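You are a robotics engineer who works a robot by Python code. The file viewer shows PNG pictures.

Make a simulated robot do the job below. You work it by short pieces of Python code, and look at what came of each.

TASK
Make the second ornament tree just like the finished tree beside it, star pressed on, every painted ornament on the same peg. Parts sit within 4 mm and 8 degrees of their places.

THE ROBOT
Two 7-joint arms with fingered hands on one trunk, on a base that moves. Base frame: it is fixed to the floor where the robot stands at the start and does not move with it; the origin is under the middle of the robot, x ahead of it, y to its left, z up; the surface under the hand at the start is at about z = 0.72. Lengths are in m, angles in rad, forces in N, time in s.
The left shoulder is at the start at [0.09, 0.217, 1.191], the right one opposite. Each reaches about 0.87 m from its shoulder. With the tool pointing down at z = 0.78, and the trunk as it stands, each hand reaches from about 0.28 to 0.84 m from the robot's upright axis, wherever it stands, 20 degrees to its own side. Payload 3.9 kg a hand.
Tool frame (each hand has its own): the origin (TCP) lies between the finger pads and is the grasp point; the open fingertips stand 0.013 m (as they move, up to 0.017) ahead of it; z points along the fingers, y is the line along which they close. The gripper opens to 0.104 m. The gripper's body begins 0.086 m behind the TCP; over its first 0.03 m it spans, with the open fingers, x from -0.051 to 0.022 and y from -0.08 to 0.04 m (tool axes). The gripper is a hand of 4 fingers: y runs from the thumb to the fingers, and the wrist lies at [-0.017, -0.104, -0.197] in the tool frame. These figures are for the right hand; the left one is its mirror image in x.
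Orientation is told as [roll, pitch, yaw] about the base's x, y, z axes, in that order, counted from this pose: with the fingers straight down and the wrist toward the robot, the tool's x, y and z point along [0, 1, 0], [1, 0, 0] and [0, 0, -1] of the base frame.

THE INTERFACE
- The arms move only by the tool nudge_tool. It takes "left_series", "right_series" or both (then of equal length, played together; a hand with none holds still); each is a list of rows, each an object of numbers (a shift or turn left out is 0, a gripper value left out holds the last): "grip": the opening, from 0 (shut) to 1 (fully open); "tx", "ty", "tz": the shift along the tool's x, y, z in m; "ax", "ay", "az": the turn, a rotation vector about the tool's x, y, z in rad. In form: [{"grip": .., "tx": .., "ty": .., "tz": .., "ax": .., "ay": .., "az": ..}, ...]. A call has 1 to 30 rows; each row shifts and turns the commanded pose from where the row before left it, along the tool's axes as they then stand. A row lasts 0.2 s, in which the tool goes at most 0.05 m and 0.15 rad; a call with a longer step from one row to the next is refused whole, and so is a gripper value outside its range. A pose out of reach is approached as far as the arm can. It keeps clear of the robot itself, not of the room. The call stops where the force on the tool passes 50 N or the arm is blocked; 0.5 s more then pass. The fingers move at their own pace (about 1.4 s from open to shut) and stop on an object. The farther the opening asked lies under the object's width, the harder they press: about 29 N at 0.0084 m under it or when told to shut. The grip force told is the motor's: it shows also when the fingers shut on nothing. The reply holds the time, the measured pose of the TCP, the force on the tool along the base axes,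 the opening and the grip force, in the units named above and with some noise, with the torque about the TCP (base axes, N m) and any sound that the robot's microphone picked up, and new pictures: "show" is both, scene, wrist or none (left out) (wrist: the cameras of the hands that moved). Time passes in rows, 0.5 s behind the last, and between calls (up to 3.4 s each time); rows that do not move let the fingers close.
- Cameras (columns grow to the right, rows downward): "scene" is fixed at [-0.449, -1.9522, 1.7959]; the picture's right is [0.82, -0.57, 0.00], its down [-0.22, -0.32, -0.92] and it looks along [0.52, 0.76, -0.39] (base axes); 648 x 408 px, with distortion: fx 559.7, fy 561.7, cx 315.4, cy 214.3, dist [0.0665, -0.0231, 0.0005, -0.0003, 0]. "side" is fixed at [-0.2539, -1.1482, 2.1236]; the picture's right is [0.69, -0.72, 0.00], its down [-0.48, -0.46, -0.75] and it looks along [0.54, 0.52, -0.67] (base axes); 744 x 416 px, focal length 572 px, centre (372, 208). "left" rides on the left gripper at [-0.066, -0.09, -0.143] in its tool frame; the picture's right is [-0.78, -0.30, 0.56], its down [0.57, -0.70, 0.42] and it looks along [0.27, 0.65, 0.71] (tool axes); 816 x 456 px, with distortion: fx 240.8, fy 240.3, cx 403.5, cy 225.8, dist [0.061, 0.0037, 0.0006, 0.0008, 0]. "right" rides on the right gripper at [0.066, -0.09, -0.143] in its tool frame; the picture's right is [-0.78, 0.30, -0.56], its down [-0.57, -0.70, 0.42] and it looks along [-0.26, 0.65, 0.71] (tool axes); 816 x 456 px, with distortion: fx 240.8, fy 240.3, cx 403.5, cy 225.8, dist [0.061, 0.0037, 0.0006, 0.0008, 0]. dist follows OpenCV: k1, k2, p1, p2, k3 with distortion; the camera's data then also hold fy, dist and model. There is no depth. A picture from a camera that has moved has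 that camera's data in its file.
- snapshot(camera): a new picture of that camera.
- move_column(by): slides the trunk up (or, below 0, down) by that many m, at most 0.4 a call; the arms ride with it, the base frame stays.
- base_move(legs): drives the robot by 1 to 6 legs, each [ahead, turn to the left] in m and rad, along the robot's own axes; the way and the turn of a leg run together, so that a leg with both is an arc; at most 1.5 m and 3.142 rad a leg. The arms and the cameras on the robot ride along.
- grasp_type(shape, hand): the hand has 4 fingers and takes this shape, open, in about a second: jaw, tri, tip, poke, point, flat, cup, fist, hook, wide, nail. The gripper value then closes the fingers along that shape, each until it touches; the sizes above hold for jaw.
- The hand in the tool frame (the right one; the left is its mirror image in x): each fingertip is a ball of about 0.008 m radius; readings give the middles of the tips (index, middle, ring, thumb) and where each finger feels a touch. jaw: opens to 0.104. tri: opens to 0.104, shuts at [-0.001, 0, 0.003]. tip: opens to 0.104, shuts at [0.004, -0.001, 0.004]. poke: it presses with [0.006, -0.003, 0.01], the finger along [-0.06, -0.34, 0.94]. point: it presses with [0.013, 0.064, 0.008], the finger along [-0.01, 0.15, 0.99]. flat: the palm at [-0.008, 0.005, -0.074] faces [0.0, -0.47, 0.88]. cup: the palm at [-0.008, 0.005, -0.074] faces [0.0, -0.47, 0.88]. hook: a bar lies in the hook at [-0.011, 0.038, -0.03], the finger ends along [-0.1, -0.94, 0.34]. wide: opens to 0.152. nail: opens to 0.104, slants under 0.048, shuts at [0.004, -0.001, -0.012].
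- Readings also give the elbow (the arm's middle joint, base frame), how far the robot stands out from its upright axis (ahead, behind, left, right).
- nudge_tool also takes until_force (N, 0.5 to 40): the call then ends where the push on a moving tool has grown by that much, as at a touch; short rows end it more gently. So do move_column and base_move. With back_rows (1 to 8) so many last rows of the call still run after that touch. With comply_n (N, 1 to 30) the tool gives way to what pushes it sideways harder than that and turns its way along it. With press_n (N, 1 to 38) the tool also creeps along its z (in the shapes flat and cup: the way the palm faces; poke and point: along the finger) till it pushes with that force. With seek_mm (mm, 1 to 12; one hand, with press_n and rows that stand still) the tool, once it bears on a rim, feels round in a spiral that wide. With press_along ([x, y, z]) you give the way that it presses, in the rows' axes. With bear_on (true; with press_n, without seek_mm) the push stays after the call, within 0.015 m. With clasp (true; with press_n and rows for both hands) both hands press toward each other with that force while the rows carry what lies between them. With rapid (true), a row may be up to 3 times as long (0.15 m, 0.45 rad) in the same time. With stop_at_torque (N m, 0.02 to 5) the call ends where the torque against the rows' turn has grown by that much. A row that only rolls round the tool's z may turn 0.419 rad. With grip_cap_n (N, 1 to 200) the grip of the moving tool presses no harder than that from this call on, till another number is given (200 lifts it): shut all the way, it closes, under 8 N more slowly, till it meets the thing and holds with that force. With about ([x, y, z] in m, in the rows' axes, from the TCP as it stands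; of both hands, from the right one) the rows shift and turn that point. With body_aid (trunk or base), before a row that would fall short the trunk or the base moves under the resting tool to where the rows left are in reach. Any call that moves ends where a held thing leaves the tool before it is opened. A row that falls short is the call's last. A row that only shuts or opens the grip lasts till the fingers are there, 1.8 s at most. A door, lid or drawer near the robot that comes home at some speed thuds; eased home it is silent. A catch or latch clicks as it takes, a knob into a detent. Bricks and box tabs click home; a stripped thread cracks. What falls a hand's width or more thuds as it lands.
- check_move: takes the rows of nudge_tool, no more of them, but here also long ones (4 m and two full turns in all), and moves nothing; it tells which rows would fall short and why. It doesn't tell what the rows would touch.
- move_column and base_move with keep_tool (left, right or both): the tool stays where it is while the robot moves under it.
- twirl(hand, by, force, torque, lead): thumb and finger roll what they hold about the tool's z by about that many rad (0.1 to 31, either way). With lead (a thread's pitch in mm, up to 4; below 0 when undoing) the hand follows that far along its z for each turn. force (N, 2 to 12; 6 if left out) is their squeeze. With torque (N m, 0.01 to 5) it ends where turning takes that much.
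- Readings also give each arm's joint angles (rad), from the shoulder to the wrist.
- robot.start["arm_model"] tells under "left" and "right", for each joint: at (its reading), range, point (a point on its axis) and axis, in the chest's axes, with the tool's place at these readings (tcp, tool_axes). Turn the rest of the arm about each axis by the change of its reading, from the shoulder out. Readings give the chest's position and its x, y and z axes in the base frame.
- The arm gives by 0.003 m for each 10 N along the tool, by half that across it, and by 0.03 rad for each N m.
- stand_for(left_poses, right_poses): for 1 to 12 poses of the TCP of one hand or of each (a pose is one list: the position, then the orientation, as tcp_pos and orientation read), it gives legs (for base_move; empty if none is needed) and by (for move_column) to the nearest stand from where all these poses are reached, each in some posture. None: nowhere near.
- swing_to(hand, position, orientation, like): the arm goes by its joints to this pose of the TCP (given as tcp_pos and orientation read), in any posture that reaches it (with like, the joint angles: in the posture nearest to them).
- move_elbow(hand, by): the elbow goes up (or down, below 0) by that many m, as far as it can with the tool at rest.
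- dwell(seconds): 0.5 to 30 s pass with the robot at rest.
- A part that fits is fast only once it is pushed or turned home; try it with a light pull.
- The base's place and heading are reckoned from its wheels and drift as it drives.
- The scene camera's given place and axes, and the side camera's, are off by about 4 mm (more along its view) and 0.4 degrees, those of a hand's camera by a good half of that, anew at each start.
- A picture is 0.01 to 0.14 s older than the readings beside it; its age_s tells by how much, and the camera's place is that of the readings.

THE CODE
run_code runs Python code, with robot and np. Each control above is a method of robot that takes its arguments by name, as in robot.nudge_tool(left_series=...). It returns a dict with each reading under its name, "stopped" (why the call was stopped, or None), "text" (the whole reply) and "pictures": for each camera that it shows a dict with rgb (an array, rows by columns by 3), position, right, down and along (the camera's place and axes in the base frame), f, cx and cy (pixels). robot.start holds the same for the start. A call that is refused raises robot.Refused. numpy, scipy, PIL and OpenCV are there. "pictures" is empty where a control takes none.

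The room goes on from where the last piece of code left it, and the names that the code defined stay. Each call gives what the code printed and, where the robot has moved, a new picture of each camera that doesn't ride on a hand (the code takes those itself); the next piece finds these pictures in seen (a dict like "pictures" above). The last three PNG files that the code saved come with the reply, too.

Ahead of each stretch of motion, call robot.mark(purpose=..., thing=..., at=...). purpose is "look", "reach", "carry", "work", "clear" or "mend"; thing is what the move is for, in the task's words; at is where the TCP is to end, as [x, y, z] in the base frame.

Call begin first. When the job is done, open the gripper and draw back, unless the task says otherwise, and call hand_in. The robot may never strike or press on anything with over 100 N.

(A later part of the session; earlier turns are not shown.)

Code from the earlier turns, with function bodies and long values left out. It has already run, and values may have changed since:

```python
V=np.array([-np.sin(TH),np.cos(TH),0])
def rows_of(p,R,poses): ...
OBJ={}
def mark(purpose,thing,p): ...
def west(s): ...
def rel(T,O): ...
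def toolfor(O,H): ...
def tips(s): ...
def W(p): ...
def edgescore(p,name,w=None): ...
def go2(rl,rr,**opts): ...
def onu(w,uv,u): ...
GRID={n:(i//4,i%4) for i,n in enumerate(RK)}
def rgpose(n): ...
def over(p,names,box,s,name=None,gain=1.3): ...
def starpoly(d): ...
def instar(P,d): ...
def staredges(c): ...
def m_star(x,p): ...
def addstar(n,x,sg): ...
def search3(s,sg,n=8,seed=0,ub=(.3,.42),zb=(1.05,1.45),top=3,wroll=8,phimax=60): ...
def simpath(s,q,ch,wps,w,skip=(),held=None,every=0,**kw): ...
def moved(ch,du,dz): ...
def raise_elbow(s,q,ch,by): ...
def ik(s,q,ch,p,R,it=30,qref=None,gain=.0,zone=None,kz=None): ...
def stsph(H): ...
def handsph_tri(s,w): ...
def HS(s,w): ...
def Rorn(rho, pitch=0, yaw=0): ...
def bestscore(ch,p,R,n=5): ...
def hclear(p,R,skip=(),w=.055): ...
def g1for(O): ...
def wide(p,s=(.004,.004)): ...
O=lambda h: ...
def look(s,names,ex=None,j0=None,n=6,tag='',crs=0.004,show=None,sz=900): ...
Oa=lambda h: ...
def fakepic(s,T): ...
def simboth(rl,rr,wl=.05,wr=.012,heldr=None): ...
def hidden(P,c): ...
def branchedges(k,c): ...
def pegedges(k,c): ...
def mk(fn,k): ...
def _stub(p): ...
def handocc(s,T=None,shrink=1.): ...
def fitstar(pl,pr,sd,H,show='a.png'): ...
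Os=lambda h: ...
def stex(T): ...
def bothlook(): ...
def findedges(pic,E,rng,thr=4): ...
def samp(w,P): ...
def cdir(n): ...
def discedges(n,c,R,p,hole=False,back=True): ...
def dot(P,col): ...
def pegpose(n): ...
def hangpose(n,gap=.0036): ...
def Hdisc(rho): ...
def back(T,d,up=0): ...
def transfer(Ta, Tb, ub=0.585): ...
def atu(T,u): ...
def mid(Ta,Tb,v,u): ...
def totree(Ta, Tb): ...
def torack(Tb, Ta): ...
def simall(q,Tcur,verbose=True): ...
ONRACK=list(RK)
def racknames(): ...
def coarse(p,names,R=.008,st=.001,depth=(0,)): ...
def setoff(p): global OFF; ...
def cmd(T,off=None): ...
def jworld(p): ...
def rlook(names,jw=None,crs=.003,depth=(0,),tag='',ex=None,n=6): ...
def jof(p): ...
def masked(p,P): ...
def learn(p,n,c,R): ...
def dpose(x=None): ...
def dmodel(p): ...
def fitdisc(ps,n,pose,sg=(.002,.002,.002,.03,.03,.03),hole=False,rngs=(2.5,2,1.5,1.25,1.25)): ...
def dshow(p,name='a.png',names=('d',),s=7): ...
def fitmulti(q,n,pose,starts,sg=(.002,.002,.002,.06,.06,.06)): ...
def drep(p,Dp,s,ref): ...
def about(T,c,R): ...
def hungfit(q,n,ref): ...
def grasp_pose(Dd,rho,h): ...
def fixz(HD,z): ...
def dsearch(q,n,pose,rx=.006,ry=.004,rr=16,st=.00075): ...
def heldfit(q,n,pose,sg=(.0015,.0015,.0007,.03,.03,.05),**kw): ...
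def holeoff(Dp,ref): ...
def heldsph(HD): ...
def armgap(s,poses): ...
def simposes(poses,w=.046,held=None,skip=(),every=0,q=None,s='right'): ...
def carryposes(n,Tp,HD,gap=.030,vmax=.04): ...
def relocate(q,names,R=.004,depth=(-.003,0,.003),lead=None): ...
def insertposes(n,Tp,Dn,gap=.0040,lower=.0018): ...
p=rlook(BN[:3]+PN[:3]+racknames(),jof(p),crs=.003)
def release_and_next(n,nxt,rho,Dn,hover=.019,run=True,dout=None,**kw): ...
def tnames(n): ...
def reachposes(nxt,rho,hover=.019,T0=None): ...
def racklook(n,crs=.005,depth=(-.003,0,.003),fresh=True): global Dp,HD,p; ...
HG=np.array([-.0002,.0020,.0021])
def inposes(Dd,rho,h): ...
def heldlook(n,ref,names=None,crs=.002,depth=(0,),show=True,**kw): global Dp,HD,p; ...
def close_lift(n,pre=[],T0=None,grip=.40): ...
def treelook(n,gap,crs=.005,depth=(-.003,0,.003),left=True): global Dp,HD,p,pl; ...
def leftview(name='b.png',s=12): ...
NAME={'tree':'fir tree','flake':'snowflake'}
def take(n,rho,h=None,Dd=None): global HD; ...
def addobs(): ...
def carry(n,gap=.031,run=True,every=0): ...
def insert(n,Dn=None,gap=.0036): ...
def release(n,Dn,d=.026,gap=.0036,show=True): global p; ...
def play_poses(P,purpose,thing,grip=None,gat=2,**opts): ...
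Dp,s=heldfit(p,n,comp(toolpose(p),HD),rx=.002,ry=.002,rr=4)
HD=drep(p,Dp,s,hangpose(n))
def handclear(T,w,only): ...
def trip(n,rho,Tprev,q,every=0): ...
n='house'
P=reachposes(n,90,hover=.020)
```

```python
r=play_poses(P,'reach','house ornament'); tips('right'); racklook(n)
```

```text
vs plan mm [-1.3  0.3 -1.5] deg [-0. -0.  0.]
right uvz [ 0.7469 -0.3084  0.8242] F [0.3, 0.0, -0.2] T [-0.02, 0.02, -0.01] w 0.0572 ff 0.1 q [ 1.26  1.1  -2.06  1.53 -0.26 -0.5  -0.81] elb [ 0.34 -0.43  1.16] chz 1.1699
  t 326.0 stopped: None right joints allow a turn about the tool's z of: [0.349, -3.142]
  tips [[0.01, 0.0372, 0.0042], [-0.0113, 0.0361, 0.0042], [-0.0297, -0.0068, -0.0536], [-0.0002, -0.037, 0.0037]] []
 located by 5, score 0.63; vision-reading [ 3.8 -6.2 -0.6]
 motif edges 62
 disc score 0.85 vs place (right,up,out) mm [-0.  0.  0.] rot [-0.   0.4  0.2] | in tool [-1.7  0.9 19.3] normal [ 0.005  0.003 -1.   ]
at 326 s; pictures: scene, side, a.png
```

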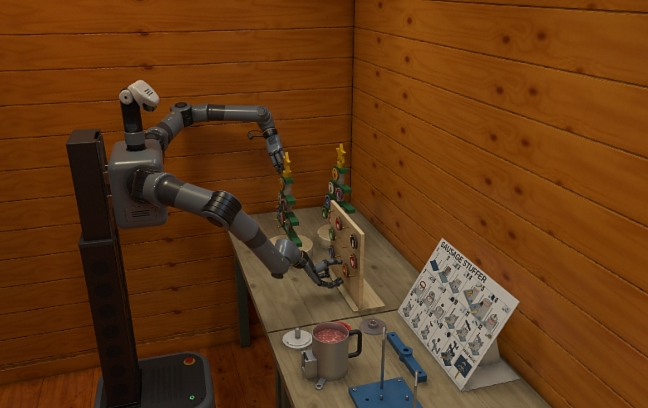

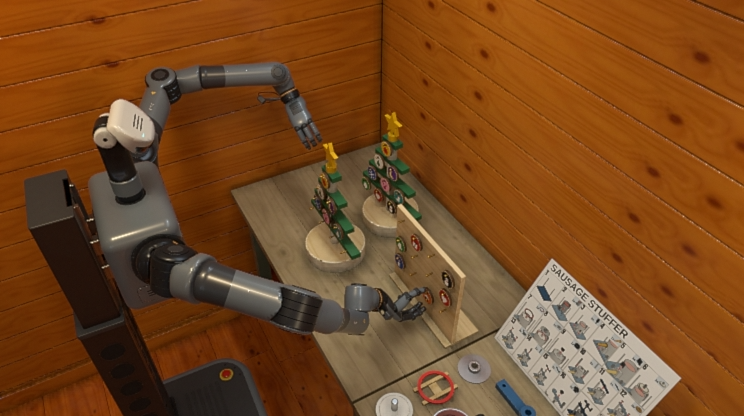

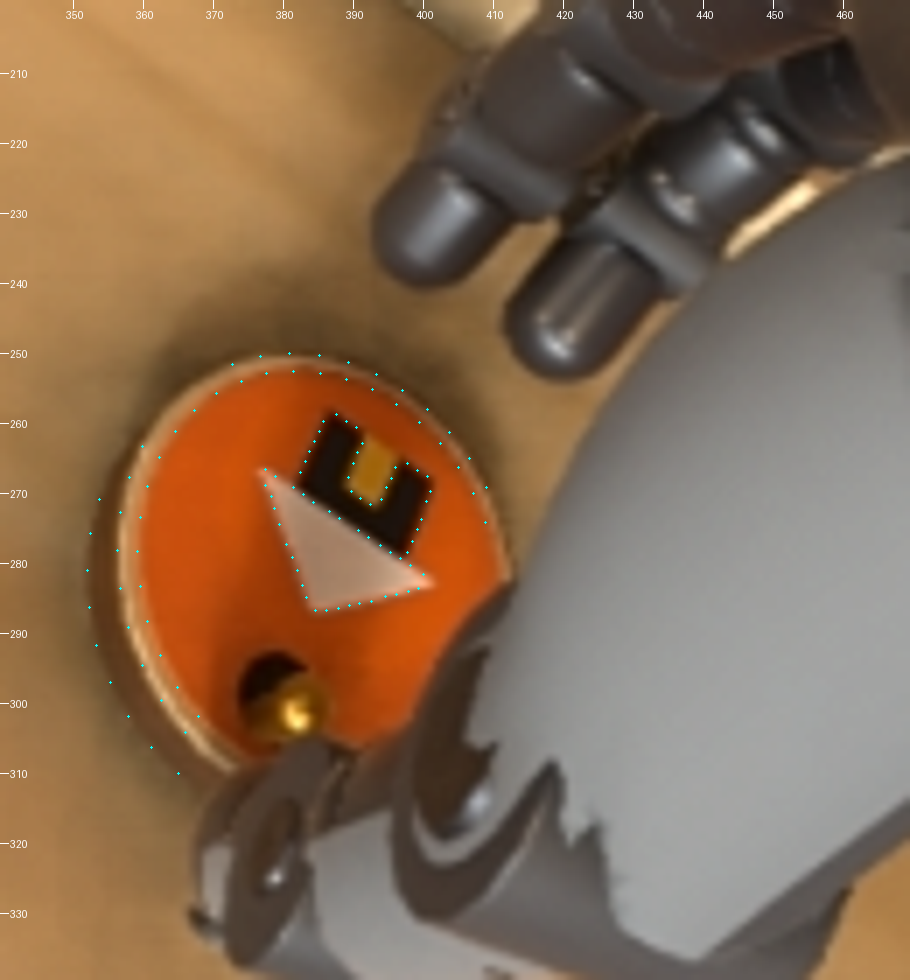

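```python
def pegsil(root,ax,o,l0=.002):
    c=root+ax*.0193; d=(o-c)/np.linalg.norm(o-c); e1=np.cross(d,ax); e1/=np.linalg.norm(e1); e2=np.cross(e1,d)
    a=np.linspace(-.35,np.pi+.35,9); P=c+.00325*(np.cos(a)[:,None]*e1+np.sin(a)[:,None]*e2); T=-np.sin(a)[:,None]*e1+np.cos(a)[:,None]*e2
    E=[np.c_[P,T]]; s=np.sqrt(1-(d@ax)**2)
    for l in np.arange(l0,.0193-.004/s,.003):
        for sg in (1,-1): E.append(np.r_[root+ax*l+sg*e1*.0025,ax][None])
    E=np.vstack(E); return np.c_[E,np.ones(len(E)),np.zeros((len(E),3))]
def rackpegs(q):
    E=[]
    for k in GRID:
        if k not in ONRACK:
            c,R=rgpose(k); E.append(pegsil(c+R[:,1]*.0185-R[:,2]*.0121,R[:,2],q['position']))
    E=np.vstack(E); E[:,6]*=~masked(q,E[:,:3])&~hidden(E[:,:3],q['position']); return E
OBJ['rp']=(['rg'],rackpegs); HELD=[None]
def racknames(): return ['g_'+k for k in ONRACK if k!=HELD[0]]+['rack','rp']
print(OBJ['rack'][1](W(p)).shape,edgescore(p,'rp')); over(p,racknames(),(200,200,816,456),2.5,'b.png')
def take(n,rho,h=None,Dd=None):
    global HD
    h=HG if h is None else np.array(h); Dd=Dd or rgpose(n); P=inposes(Dd,rho,h); rows=rows_of(*west('right'),P)
    t=robot.check_move(right_series=rows)['text'].split('\n')[0]; assert t.startswith('every'),t
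    mark('reach',NAME.get(n,n)+' ornament',P[-1][0]); close_lift(n,rows+[{}],P[-1]); HELD[0]=n
    HD=rel(grasp_pose(Dd,rho,h),Dd); heldlook(n,rgpose(n))
take('house',90,(-.0006,.0020,.0021))
```

```text
(192, 7) 0.412606099990181
  vs plan mm [-1.1  0.5  0.9] deg [ 0.  -0.   0.1]
right uvz [ 0.7639 -0.3069  0.8295] F [-0.7, 0.4, -0.1] T [0.0, 0.01, -0.02] w 0.047 ff 5.2 q [ 1.27  1.07 -2.05  1.47 -0.22 -0.46 -0.82] elb [ 0.34 -0.42  1.16] chz 1.1699
  t 328.5 stopped: None right_touch: [[0.0096, 0.0266, 0.0053], [-0.0084, 0.0252, 0.0035], -, [0.0003, -0.0253, 0.0038]] right joints allow a turn about the tool's z of: [0.349, -2.793]
  tips [[0.0097, 0.0311, 0.004], [-0.0112, 0.0301, 0.0025], [-0.0292, -0.0067, -0.0602], [-0.0001, -0.0323, 0.0029]] ['right_touch: [[0.0096, 0.0266, 0.0053], [-0.0084, 0.0252, 0.0035], None, [0.0003, -0.0253, 0.0038]]']
 located by 5, score 0.56; vision-reading [ 4.5 -6.5 -1.1]
 disc score 0.8 vs place (right,up,out) mm [0.  2.5 0.3] rot [-0.4 -0.6 -0.1] | in tool [-0.5  3.3  1.3] normal [-0.008 -0.01  -1.   ]
 hole vs peg [0.1 0.  0.2]
at 328 s; pictures: scene, side, b.png, a.png
```

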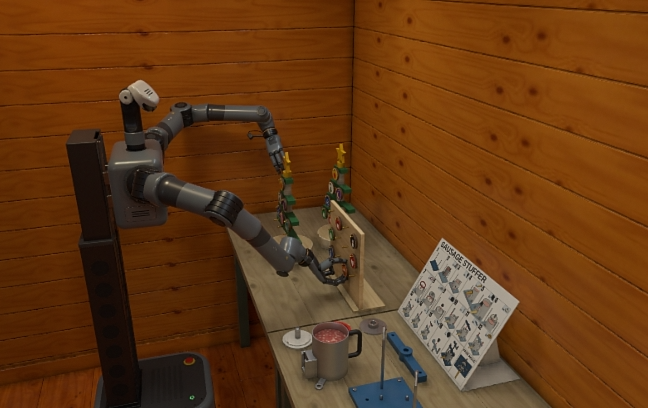

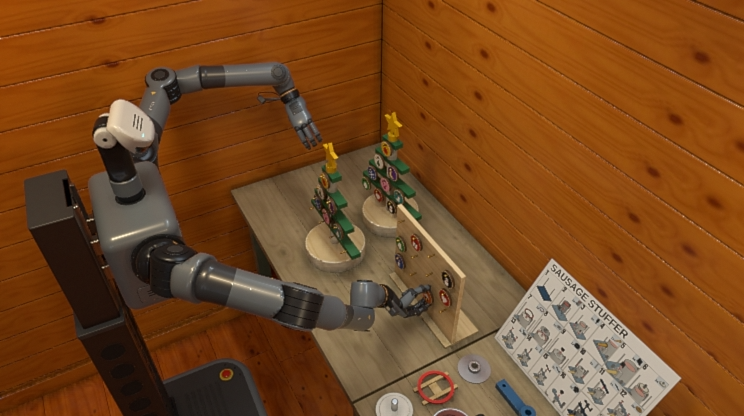

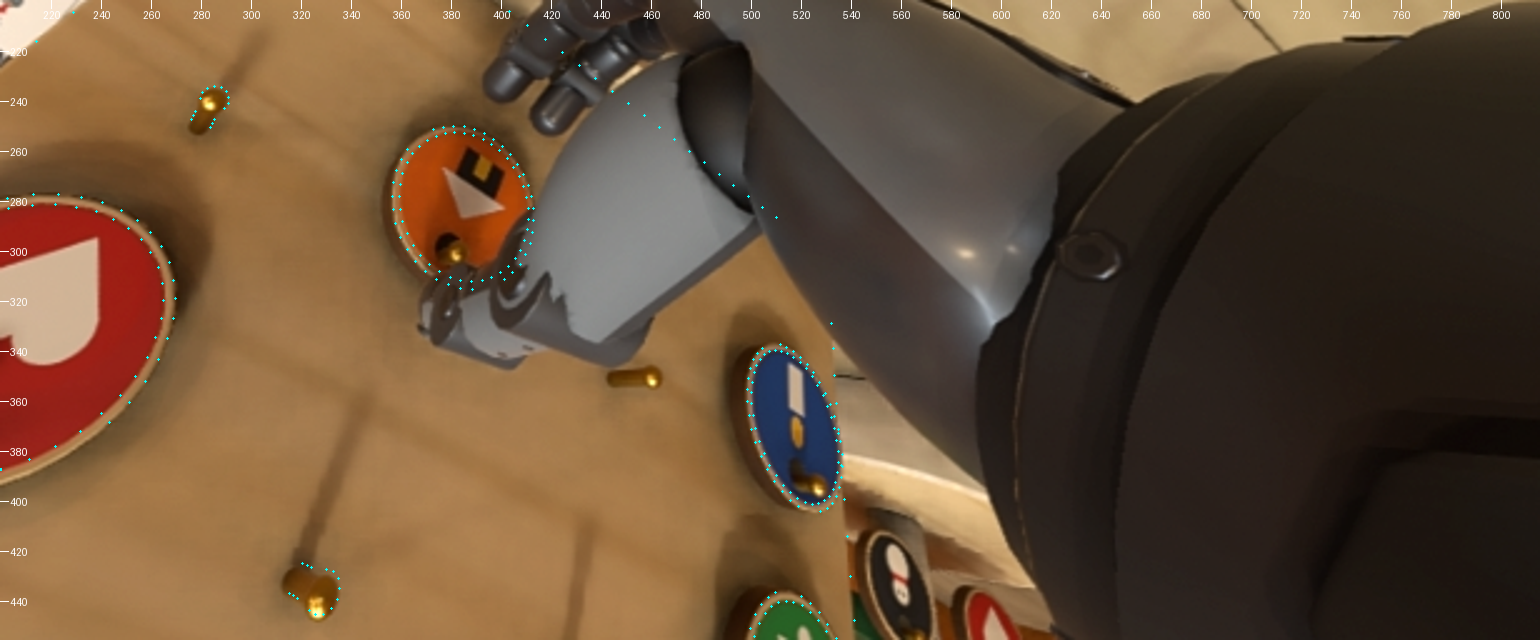

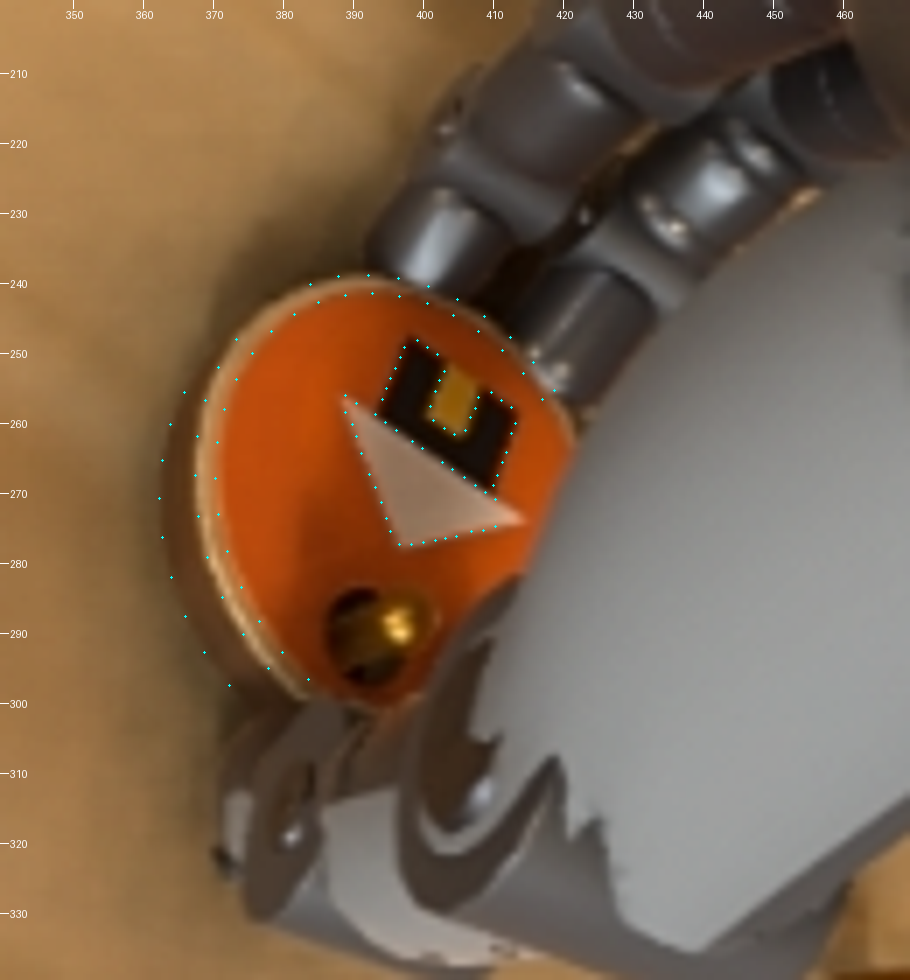

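```python
carry('house',gap=.031,run=False,every=1)
Th=toolfor(hangpose(n),HD); print([handclear(back(Th,d),.056,('base2',)) for d in (0,.01,.02,.03)])
```

```text
0 [ 0.697 -0.283  0.828] [ 1.28  1.16 -2.1   1.75 -0.26 -0.66 -0.83] [ 0.32 -0.44  1.17] (0.141, 'table') (0.049, 'rackorn', 7) (0.051, 'rackorn')
    1 [ 0.675 -0.254  0.827] [ 1.28  1.14 -2.12  1.84 -0.24 -0.77 -0.85] [ 0.33 -0.44  1.17] (0.139, 'table') (0.071, 'rackorn', 7) (0.074, 'rackorn')
    2 [ 0.653 -0.226  0.826] [ 1.28  1.11 -2.12  1.91 -0.22 -0.88 -0.86] [ 0.33 -0.43  1.17] (0.139, 'table') (0.094, 'rackorn', 7) (0.096, 'rackorn')
    3 [ 0.63  -0.198  0.825] [ 1.27  1.06 -2.13  1.98 -0.2  -0.99 -0.87] [ 0.34 -0.42  1.16] (0.141, 'table') (0.079, 't4', 26) (0.088, 't4')
    4 [ 0.608 -0.169  0.824] [ 1.26  1.   -2.12  2.03 -0.18 -1.09 -0.88] [ 0.35 -0.41  1.15] (0.147, 'table') (0.067, 't4', 26) (0.061, 't4')
    5 [ 0.592 -0.138  0.823] [ 1.25  0.92 -2.11  2.06 -0.14 -1.19 -0.88] [ 0.36 -0.4   1.14] (0.152, 'table') (0.051, 't4', 19) (0.035, 't4')
    6 [ 0.584 -0.104  0.821] [ 1.24  0.82 -2.08  2.04 -0.09 -1.27 -0.89] [ 0.38 -0.37  1.12] (0.154, 'table') (0.03, 't4', 44) (0.024, 't4')
    7 [ 0.584 -0.07   0.82 ] [ 1.24  0.71 -2.05  2.   -0.03 -1.32 -0.91] [ 0.39 -0.35  1.11] (0.152, 'table') (0.023, 't4', 44) (0.023, 't4')
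    8 [ 0.594 -0.048  0.819] [ 1.24  0.64 -2.02  1.94  0.02 -1.32 -0.92] [ 0.39 -0.33  1.11] (0.147, 'table') (0.015, 't4', 44) (0.015, 't4')
    9 [ 0.6   -0.04   0.819] [ 1.24  0.62 -2.01  1.91  0.04 -1.32 -0.93] [ 0.4  -0.32  1.1 ] (0.144, 'table') (0.009, 't4', 44) (0.009, 't4')
 n 10 arm (0.139, 'table', 11, 1) hand (0.009, 't4', 44, 9) held (0.009, 't4', 1, 9) table 0.043 jm (0.44, 3, 2) err 0.0 dq 0.27 q [ 1.24  0.62 -2.01  1.91  0.04 -1.32 -0.93] elb [ 0.4  -0.32  1.1 ]
 other arm 0.326
[(0.008, 'base2', 18), (0.01, 'base2', 19), (0.012, 'base2', 19), (0.016, 'base2', 19)]
at 328 s; pictures: none, as the robot has not moved
```

```python
carry('house',gap=.032); HELD[0]=None
```

```text
n 10 arm (0.139, 'table', 11, 1) hand (0.01, 't4', 44, 9) held (0.01, 't4', 1, 9) table 0.043 jm (0.44, 3, 2) err 0.0 dq 0.27 q [ 1.24  0.62 -2.01  1.91  0.04 -1.32 -0.93] elb [ 0.4  -0.32  1.1 ]
 other arm 0.325
  vs plan mm [0.4 0.2 0.8] deg [-0.1  0.1 -0.3]
right uvz [ 0.599  -0.0395  0.8197] F [-0.7, 0.7, -0.5] T [-0.04, -0.02, 0.02] w 0.0467 ff 4.8 q [ 1.23  0.61 -2.    1.9   0.04 -1.32 -0.93] elb [ 0.39 -0.32  1.11] chz 1.1744
  t 331.9 stopped: None right_touch: [[0.0091, 0.0252, 0.0045], [-0.0084, 0.0253, 0.0025], -, [0.0005, -0.0259, 0.0023]] right joints allow a turn about the tool's z of: [3.665, -1.745]
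  tips [[0.0097, 0.0311, 0.004], [-0.0112, 0.0301, 0.0025], [-0.0299, -0.0062, -0.0635], [-0.0001, -0.0323, 0.0029]] ['right_touch: [[0.0091, 0.0252, 0.0045], [-0.0084, 0.0253, 0.0025], None, [0.0005, -0.0259, 0.0023]]']
 located by 7, score 0.59; vision-reading [ 2.2 -5.3 -1.6]
 disc score 0.8 vs place (right,up,out) mm [-1.   2.8 29.8] rot [0.3 0.6 1. ] | in tool [-0.5  2.6  1.1] normal [ 0.003 -0.006 -1.   ]
 hole vs peg [-1.3  0.3 29.8]
  {'B0': 0.64, 'B1': 0.44, 'P0': 0.41}
 located by ['B0', 'B1', 'B2', 'B3', 'P0', 'P1', 'P2'] j [ 1.7  1.5 -4.7 -0.9  3.8  3.3] score 0.51
 with left camera: hole vs peg [-1.4  0.  29.4] score 0.84
at 332 s; pictures: scene, side, a.png
```

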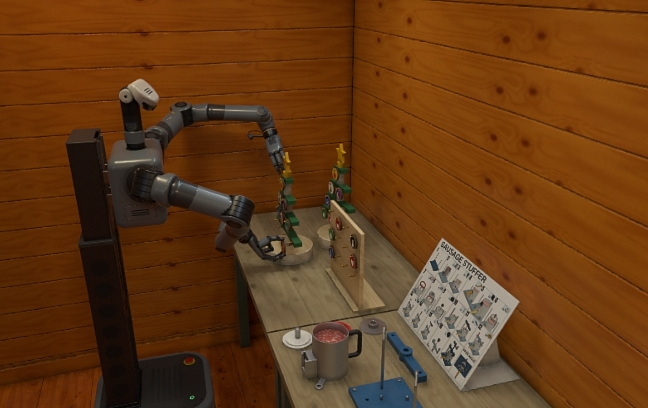

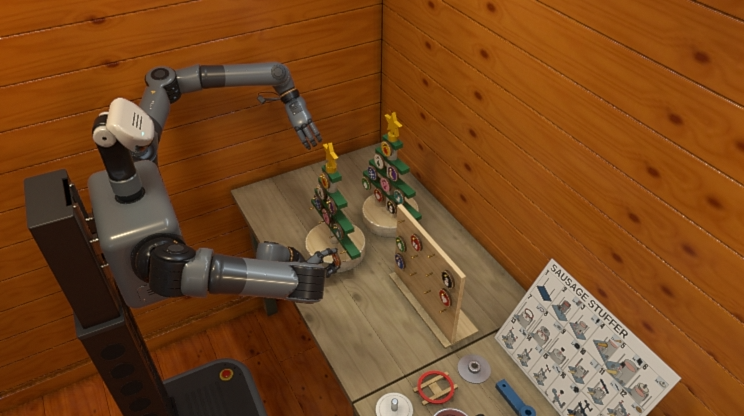

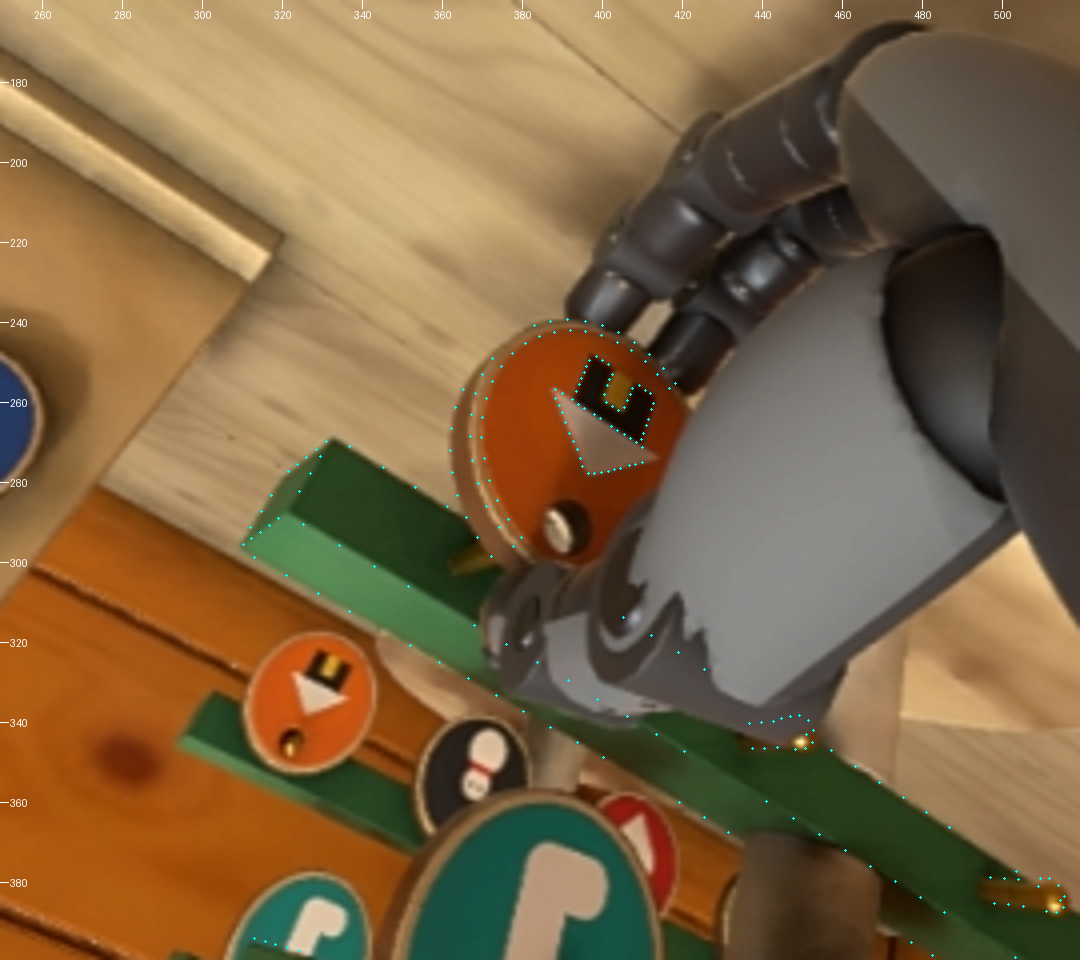

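```python
r=insert(n,(Dp[0]-V*.0004,Dp[1]),gap=.0036)
```

```text
vs plan mm [-0.7 -0.9 -0.4] deg [-0.1  0.1 -0.3]
right uvz [ 0.6279 -0.0414  0.8165] F [0.3, -0.7, -0.1] T [0.0, 0.0, 0.02] w 0.0467 ff 5.2 q [ 1.24  0.61 -1.98  1.82  0.06 -1.24 -0.96] elb [ 0.4  -0.32  1.11] chz 1.1744
  t 334.2 stopped: None right_touch: [[0.0091, 0.0245, 0.0039], [-0.0079, 0.025, 0.0025], -, [-0.0002, -0.0265, 0.0029]] right joints allow a turn about the tool's z of: [3.665, -1.92]
  tips [[0.0097, 0.0311, 0.004], [-0.0112, 0.0301, 0.0025], [-0.0299, -0.0044, -0.0628], [0.0004, -0.0325, 0.0037]] ['right_touch: [[0.0091, 0.0245, 0.0039], [-0.0079, 0.025, 0.0025], None, [-0.0002, -0.0265, 0.0029]]']
 located by 7, score 0.58; vision-reading [ 3.4 -5.3 -0.7]
 disc score 0.81 vs place (right,up,out) mm [ 0.9  0.5 -0.3] rot [0.3 0.7 0.9] | in tool [-0.5  2.6  1. ] normal [ 0.007 -0.004 -1.   ]
 hole vs peg [ 0.7 -2.  -0.2]
at 334 s; pictures: scene, side, a.png
```

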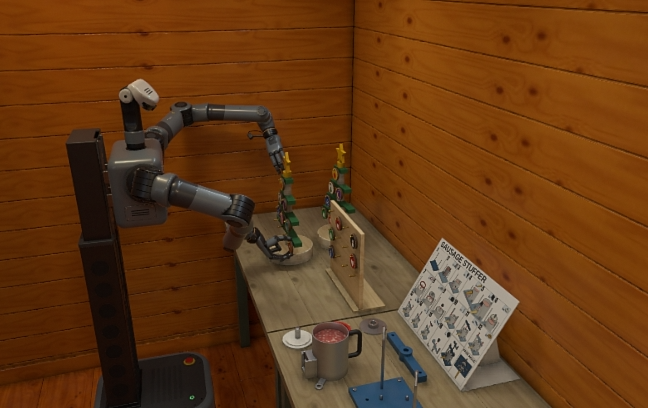

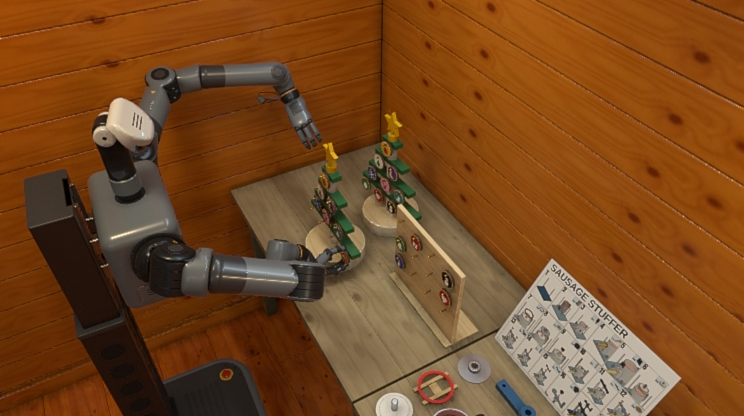

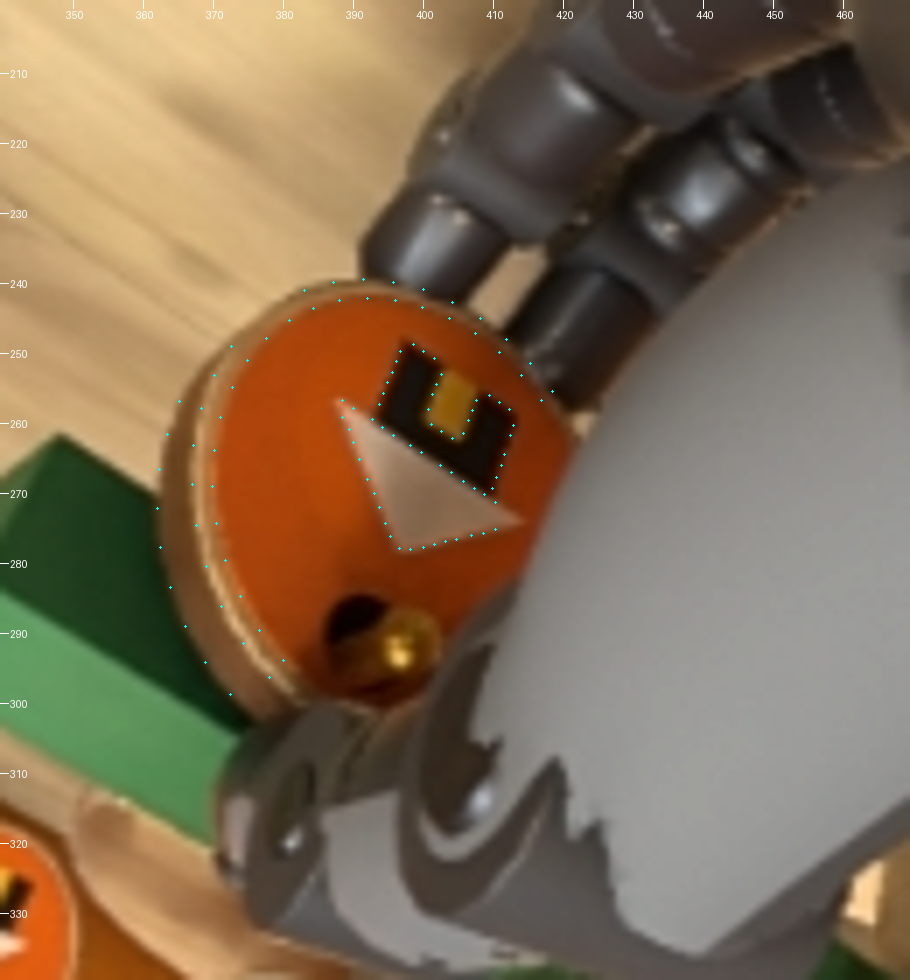

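```python
Dq=release('house',Dp)
n='bell'; P=reachposes(n,90,hover=.020); simposes(P,w=.058,every=1)
```

```text
vs plan mm [ 0.3  0.9 -0.3] deg [-0.   0.1 -0. ]
right uvz [ 0.6026 -0.0395  0.8165] F [-0.5, 0.9, 1.2] T [-0.03, 0.0, 0.0] w 0.0558 ff 0.1 q [ 1.22  0.61 -1.99  1.89  0.03 -1.31 -0.94] elb [ 0.39 -0.32  1.1 ] chz 1.1744
  t 336.2 stopped: None right joints allow a turn about the tool's z of: [3.665, -1.745]
 located by 7, score 0.56; vision-reading [ 2.9 -5.9 -0.8]
 disc score 0.82 vs place (right,up,out) mm [ 1.7  0.5 -0.1] rot [-0.4  0.6  3.7] | in tool [ 1.9  2.7 26.7] normal [ 0.001 -0.016 -1.   ]
    0 [ 0.589 -0.052  0.825] [ 1.22  0.66 -2.01  1.96  0.01 -1.34 -0.93] [ 0.39 -0.33  1.11] (0.155, 'table') (0.025, 't4', 44) (9,)
    1 [ 0.582 -0.083  0.849] [ 1.26  0.8  -2.02  2.09 -0.02 -1.33 -0.94] [ 0.38 -0.37  1.13] (0.179, 'table') (0.025, 't4', 19) (9,)
    2 [ 0.59  -0.116  0.874] [ 1.3   0.94 -2.03  2.18 -0.03 -1.27 -0.97] [ 0.37 -0.4   1.16] (0.185, 't2') (0.025, 't4', 19) (9,)
    3 [ 0.618 -0.135  0.888] [ 1.34  1.01 -2.02  2.15  0.01 -1.17 -1.01] [ 0.36 -0.41  1.18] (0.168, 't2') (0.033, 't4', 18) (9,)
    4 [ 0.661 -0.142  0.893] [ 1.37  1.   -1.99  2.05  0.07 -1.06 -1.04] [ 0.36 -0.4   1.18] (0.137, 't2') (0.024, 't4', 26) (9,)
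    5 [ 0.703 -0.149  0.899] [ 1.4   0.98 -1.97  1.92  0.14 -0.96 -1.08] [ 0.37 -0.39  1.19] (0.113, 't2') (0.032, 't4', 26) (9,)
    6 [ 0.733 -0.152  0.901] [ 1.41  0.94 -1.96  1.82  0.18 -0.89 -1.11] [ 0.38 -0.38  1.19] (0.098, 't2') (0.013, 'rackorn', 7) (9,)
    7 [ 0.746 -0.152  0.901] [ 1.42  0.92 -1.96  1.77  0.2  -0.86 -1.13] [ 0.38 -0.38  1.19] (0.093, 't2') (0.0, 'rackorn', 7) (9,)
 n 8 arm (0.093, 't2', 12, 7) hand (0.0, 'rackorn', 7, 7) held (9,) table 0.048 jm (0.34, 4, 2) err 0.0 dq 0.15 q [ 1.42  0.92 -1.96  1.77  0.2  -0.86 -1.13] elb [ 0.38 -0.38  1.19]
at 336 s; pictures: scene, side, a.png
```

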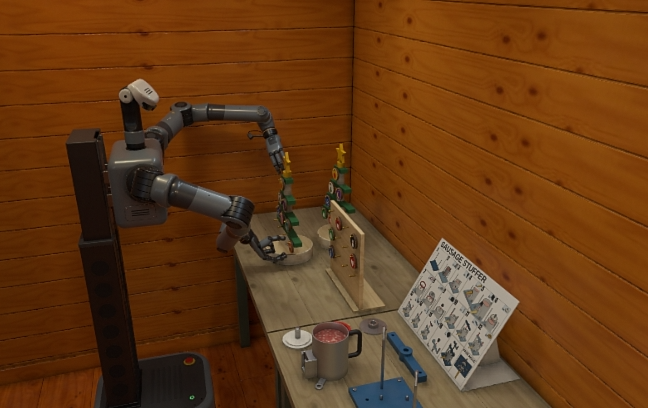

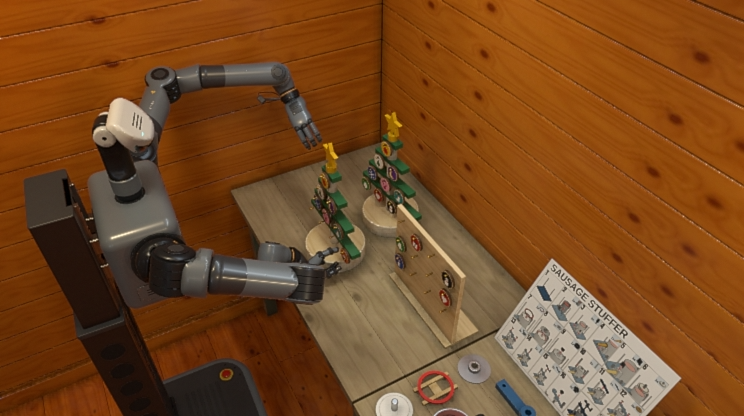

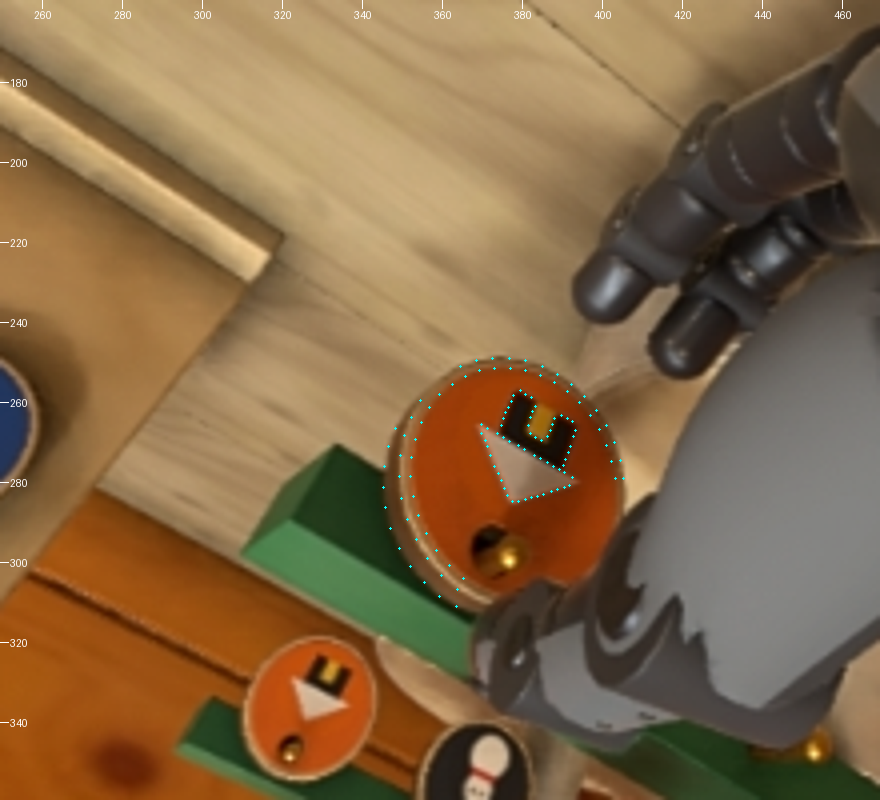

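```python
r=play_poses(P,'reach','bell ornament'); tips('right'); racklook(n)
```

```text
vs plan mm [-0.6  0.3 -1.3] deg [ 0.2 -0.1  0.1]
right uvz [ 0.7457 -0.1517  0.8995] F [-0.1, 0.7, -0.2] T [-0.01, 0.0, -0.01] w 0.0561 ff 0.1 q [ 1.43  0.92 -1.96  1.78  0.21 -0.85 -1.12] elb [ 0.38 -0.38  1.18] chz 1.1703
  t 338.3 stopped: None right joints allow a turn about the tool's z of: [3.142, -2.793]
  tips [[0.0102, 0.0358, 0.0044], [-0.0105, 0.0358, 0.0035], [-0.0303, -0.0078, -0.0541], [-0.0011, -0.037, 0.0029]] []
 located by 6, score 0.66; vision-reading [ 4.7 -5.4 -0.2]
 motif edges 46
 disc score 0.83 vs place (right,up,out) mm [-0.   0.   0.1] rot [-0.   0.2  0.3] | in tool [-0.6  1.4 18.8] normal [ 0.003  0.    -1.   ]
at 338 s; pictures: scene, side, a.png
```

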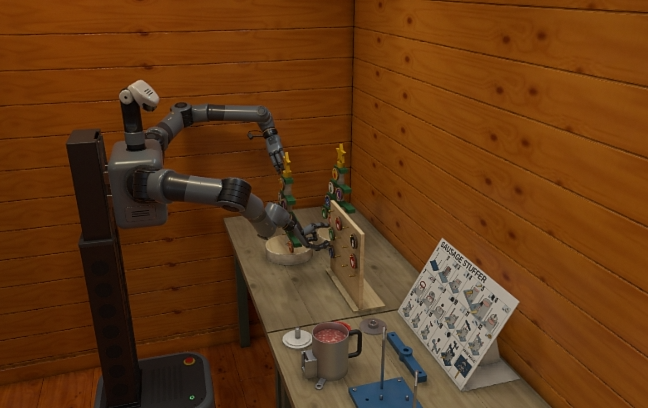

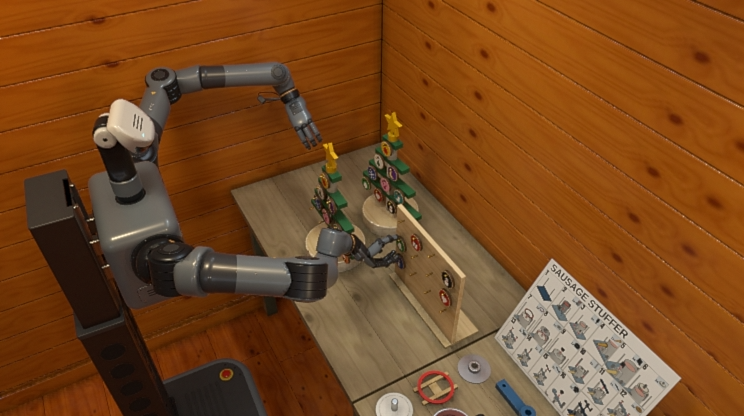

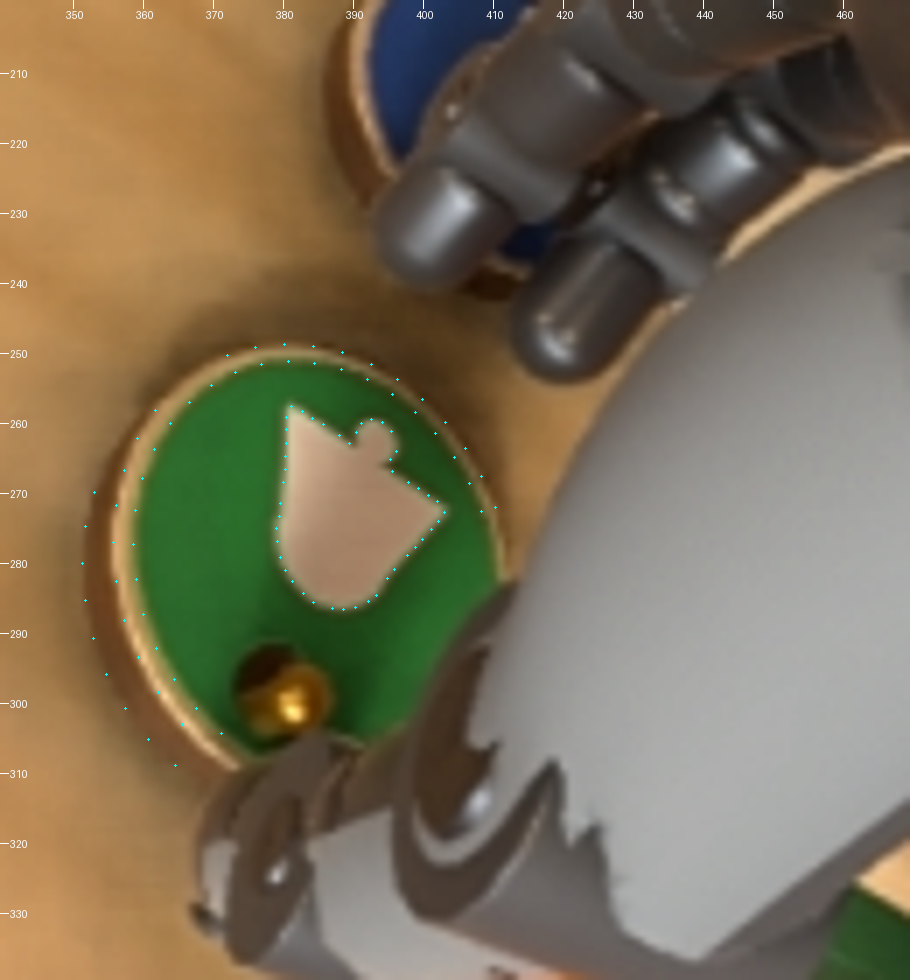

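```python
take('bell',90,(-.0005,.0020,.0021))
carry('bell',gap=.032,run=False,every=1)
```

```text
vs plan mm [-0.3  0.   0.3] deg [-0.1  0.1  0.2]
right uvz [ 0.7626 -0.1517  0.9037] F [-0.6, -0.3, 0.1] T [0.01, 0.0, -0.01] w 0.0467 ff 4.7 q [ 1.44  0.9  -1.96  1.72  0.25 -0.82 -1.16] elb [ 0.39 -0.37  1.19] chz 1.1703
  t 340.9 stopped: None right_touch: [[0.0079, 0.025, 0.0044], [-0.0093, 0.0253, 0.0045], -, [0.0012, -0.0255, 0.0029]] right joints allow a turn about the tool's z of: [3.142, -2.793]
  tips [[0.0102, 0.0311, 0.0042], [-0.0109, 0.0304, 0.0038], [-0.0298, -0.0068, -0.0603], [0.0001, -0.0321, 0.0031]] ['right_touch: [[0.0079, 0.025, 0.0044], [-0.0093, 0.0253, 0.0045], None, [0.0012, -0.0255, 0.0029]]']
 located by 5, score 0.59; vision-reading [ 5.7 -5.7 -0.7]
 disc score 0.82 vs place (right,up,out) mm [-1.1  2.2 -0.8] rot [-0.4 -2.   2. ] | in tool [-2.3  2.9  1.9] normal [-0.033 -0.003 -0.999]
 hole vs peg [-1.7 -0.3 -1. ]
    0 [ 0.717 -0.152  0.903] [ 1.43  0.97 -1.97  1.89  0.17 -0.92 -1.11] [ 0.37 -0.39  1.19] (0.107, 't2') (0.029, 'rackorn', 7) (0.03, 'rackorn')
    1 [ 0.68  -0.144  0.902] [ 1.42  1.   -1.99  2.01  0.12 -1.01 -1.07] [ 0.36 -0.4   1.19] (0.126, 't2') (0.031, 't4', 26) (0.059, 't4')
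    2 [ 0.643 -0.134  0.899] [ 1.4   1.01 -2.01  2.12  0.08 -1.11 -1.04] [ 0.36 -0.4   1.19] (0.148, 't2') (0.026, 't4', 26) (0.049, 't4')
    3 [ 0.608 -0.123  0.896] [ 1.37  1.   -2.02  2.2   0.04 -1.21 -1.01] [ 0.36 -0.4   1.18] (0.173, 't2') (0.029, 't4', 19) (0.04, 't4')
    4 [ 0.589 -0.098  0.89 ] [ 1.36  0.92 -2.02  2.21  0.05 -1.3  -0.99] [ 0.37 -0.39  1.17] (0.181, 't2') (0.022, 't4', 19) (0.032, 't4')
    5 [ 0.586 -0.062  0.881] [ 1.34  0.79 -1.99  2.15  0.09 -1.36 -0.97] [ 0.39 -0.35  1.15] (0.176, 't2') (0.021, 't4', 7) (0.022, 't3')
    6 [ 0.585 -0.025  0.872] [ 1.33  0.66 -1.96  2.07  0.13 -1.4  -0.97] [ 0.4  -0.32  1.13] (0.175, 't2') (0.022, 't4', 7) (0.024, 't3')
    7 [0.583 0.013 0.863] [ 1.32  0.53 -1.93  1.98  0.17 -1.43 -0.96] [ 0.41 -0.29  1.12] (0.178, 't2') (0.024, 't4', 7) (0.027, 't4')
    8 [0.581 0.05  0.854] [ 1.31  0.4  -1.91  1.87  0.21 -1.44 -0.97] [ 0.41 -0.25  1.1 ] (0.18, 't2') (0.027, 't4', 7) (0.029, 't4')
    9 [0.58  0.087 0.845] [ 1.3   0.27 -1.89  1.75  0.24 -1.45 -0.97] [ 0.41 -0.22  1.09] (0.175, 'table') (0.024, 'base2', 4) (0.031, 't4')
    10 [0.578 0.125 0.835] [ 1.29  0.15 -1.88  1.62  0.27 -1.43 -0.98] [ 0.41 -0.19  1.08] (0.168, 'table') (0.019, 'base2', 5) (0.034, 't4')
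    11 [0.581 0.161 0.827] [ 1.28  0.02 -1.88  1.46  0.3  -1.4  -1.  ] [ 0.4  -0.15  1.07] (0.158, 'table') (0.02, 'base2', 6) (0.032, 't4')
    12 [0.59  0.184 0.821] [ 1.27 -0.06 -1.87  1.33  0.32 -1.35 -1.02] [ 0.39 -0.13  1.06] (0.148, 'table') (0.022, 'base2', 7) (0.024, 't4')
    13 [0.596 0.193 0.819] [ 1.27 -0.1  -1.87  1.26  0.33 -1.32 -1.03] [ 0.38 -0.12  1.06] (0.143, 'table') (0.018, 't4', 44) (0.018, 't4')
 n 14 arm (0.107, 't2', 12, 0) hand (0.018, 't4', 44, 13) held (0.018, 't4', 1, 13) table 0.042 jm (0.3, 2, 13) err 0.0 dq 0.17 q [ 1.27 -0.1  -1.87  1.26  0.33 -1.32 -1.03] elb [ 0.38 -0.12  1.06]
 other arm 0.186
at 341 s; pictures: scene, side, a.png
```

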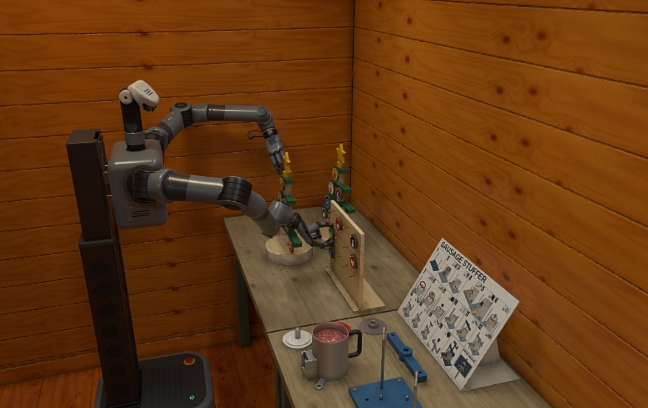

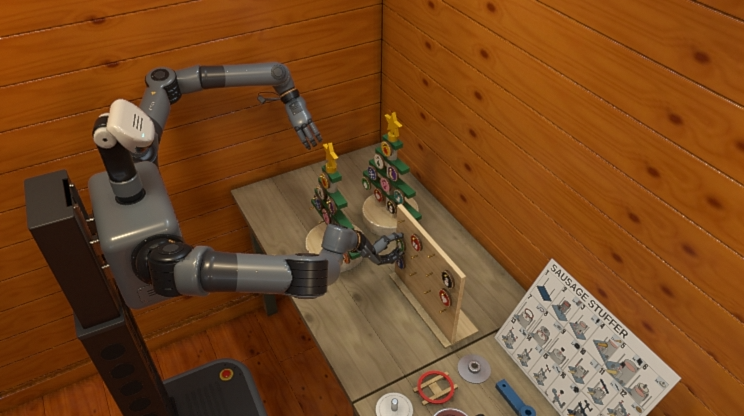

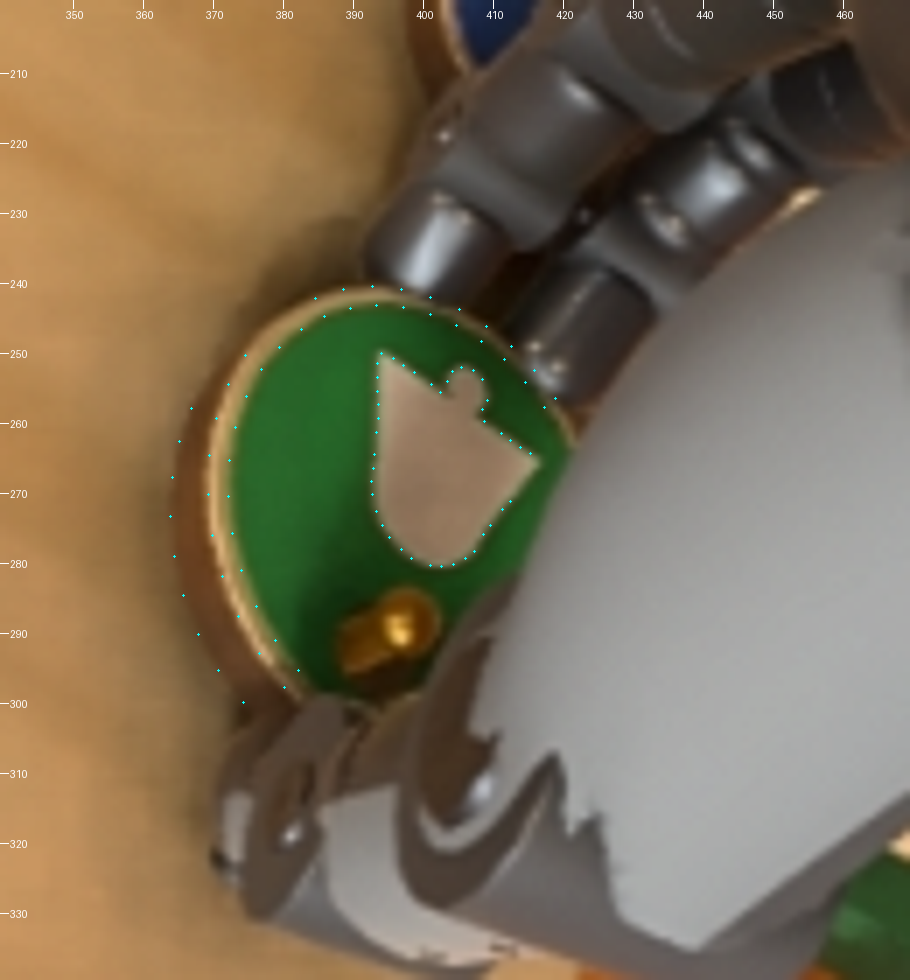

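```python
carry('bell',gap=.030); HELD[0]=None
```

```text
n 14 arm (0.107, 't2', 12, 0) hand (0.016, 't4', 44, 13) held (0.016, 't4', 1, 13) table 0.042 jm (0.3, 2, 13) err 0.0 dq 0.17 q [ 1.27 -0.1  -1.87  1.26  0.33 -1.31 -1.03] elb [ 0.38 -0.12  1.06]
 other arm 0.185
  vs plan mm [ 0.5 -0.8  0.5] deg [-0.2 -0.3 -0.2]
right uvz [0.5988 0.1921 0.8192] F [-0.6, 0.0, 0.1] T [0.03, 0.03, -0.01] w 0.046 ff 4.9 q [ 1.21 -0.1  -1.83  1.23  0.26 -1.33 -1.08] elb [ 0.38 -0.12  1.05] chz 1.1726
  t 345.2 stopped: None right_touch: [[0.0081, 0.0246, 0.0039], [-0.0072, 0.0258, 0.0036], -, [0.0008, -0.0246, 0.0033]] right joints allow a turn about the tool's z of: [2.443, -0.175]
  tips [[0.0102, 0.0311, 0.0042], [-0.0109, 0.0304, 0.0038], [-0.0298, -0.0049, -0.0629], [0.0009, -0.0319, 0.0027]] ['right_touch: [[0.0081, 0.0246, 0.0039], [-0.0072, 0.0258, 0.0036], None, [0.0008, -0.0246, 0.0033]]']
 located by 5, score 0.50; vision-reading [ 0.4 -3.9 -1.4]
 disc score 0.79 vs place (right,up,out) mm [-0.   2.2 31.1] rot [ 0.6  0.8 -1. ] | in tool [-1.2  2.8  1.7] normal [-0.019 -0.004 -1.   ]
 hole vs peg [ 0.3 -0.3 31.3]
  {'B0': 0.74, 'B1': 0.63, 'P0': 0.38, 'P1': 0.44}
 located by ['B0', 'B1', 'B2', 'B3', 'P0', 'P1', 'P2'] j [ 1.7  1.4 -4.7 -1.3  4.3  3.1] score 0.49
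 with left camera: hole vs peg [ 0.3 -0.3 31.3] score 0.01
at 345 s; pictures: scene, side, a.png
```

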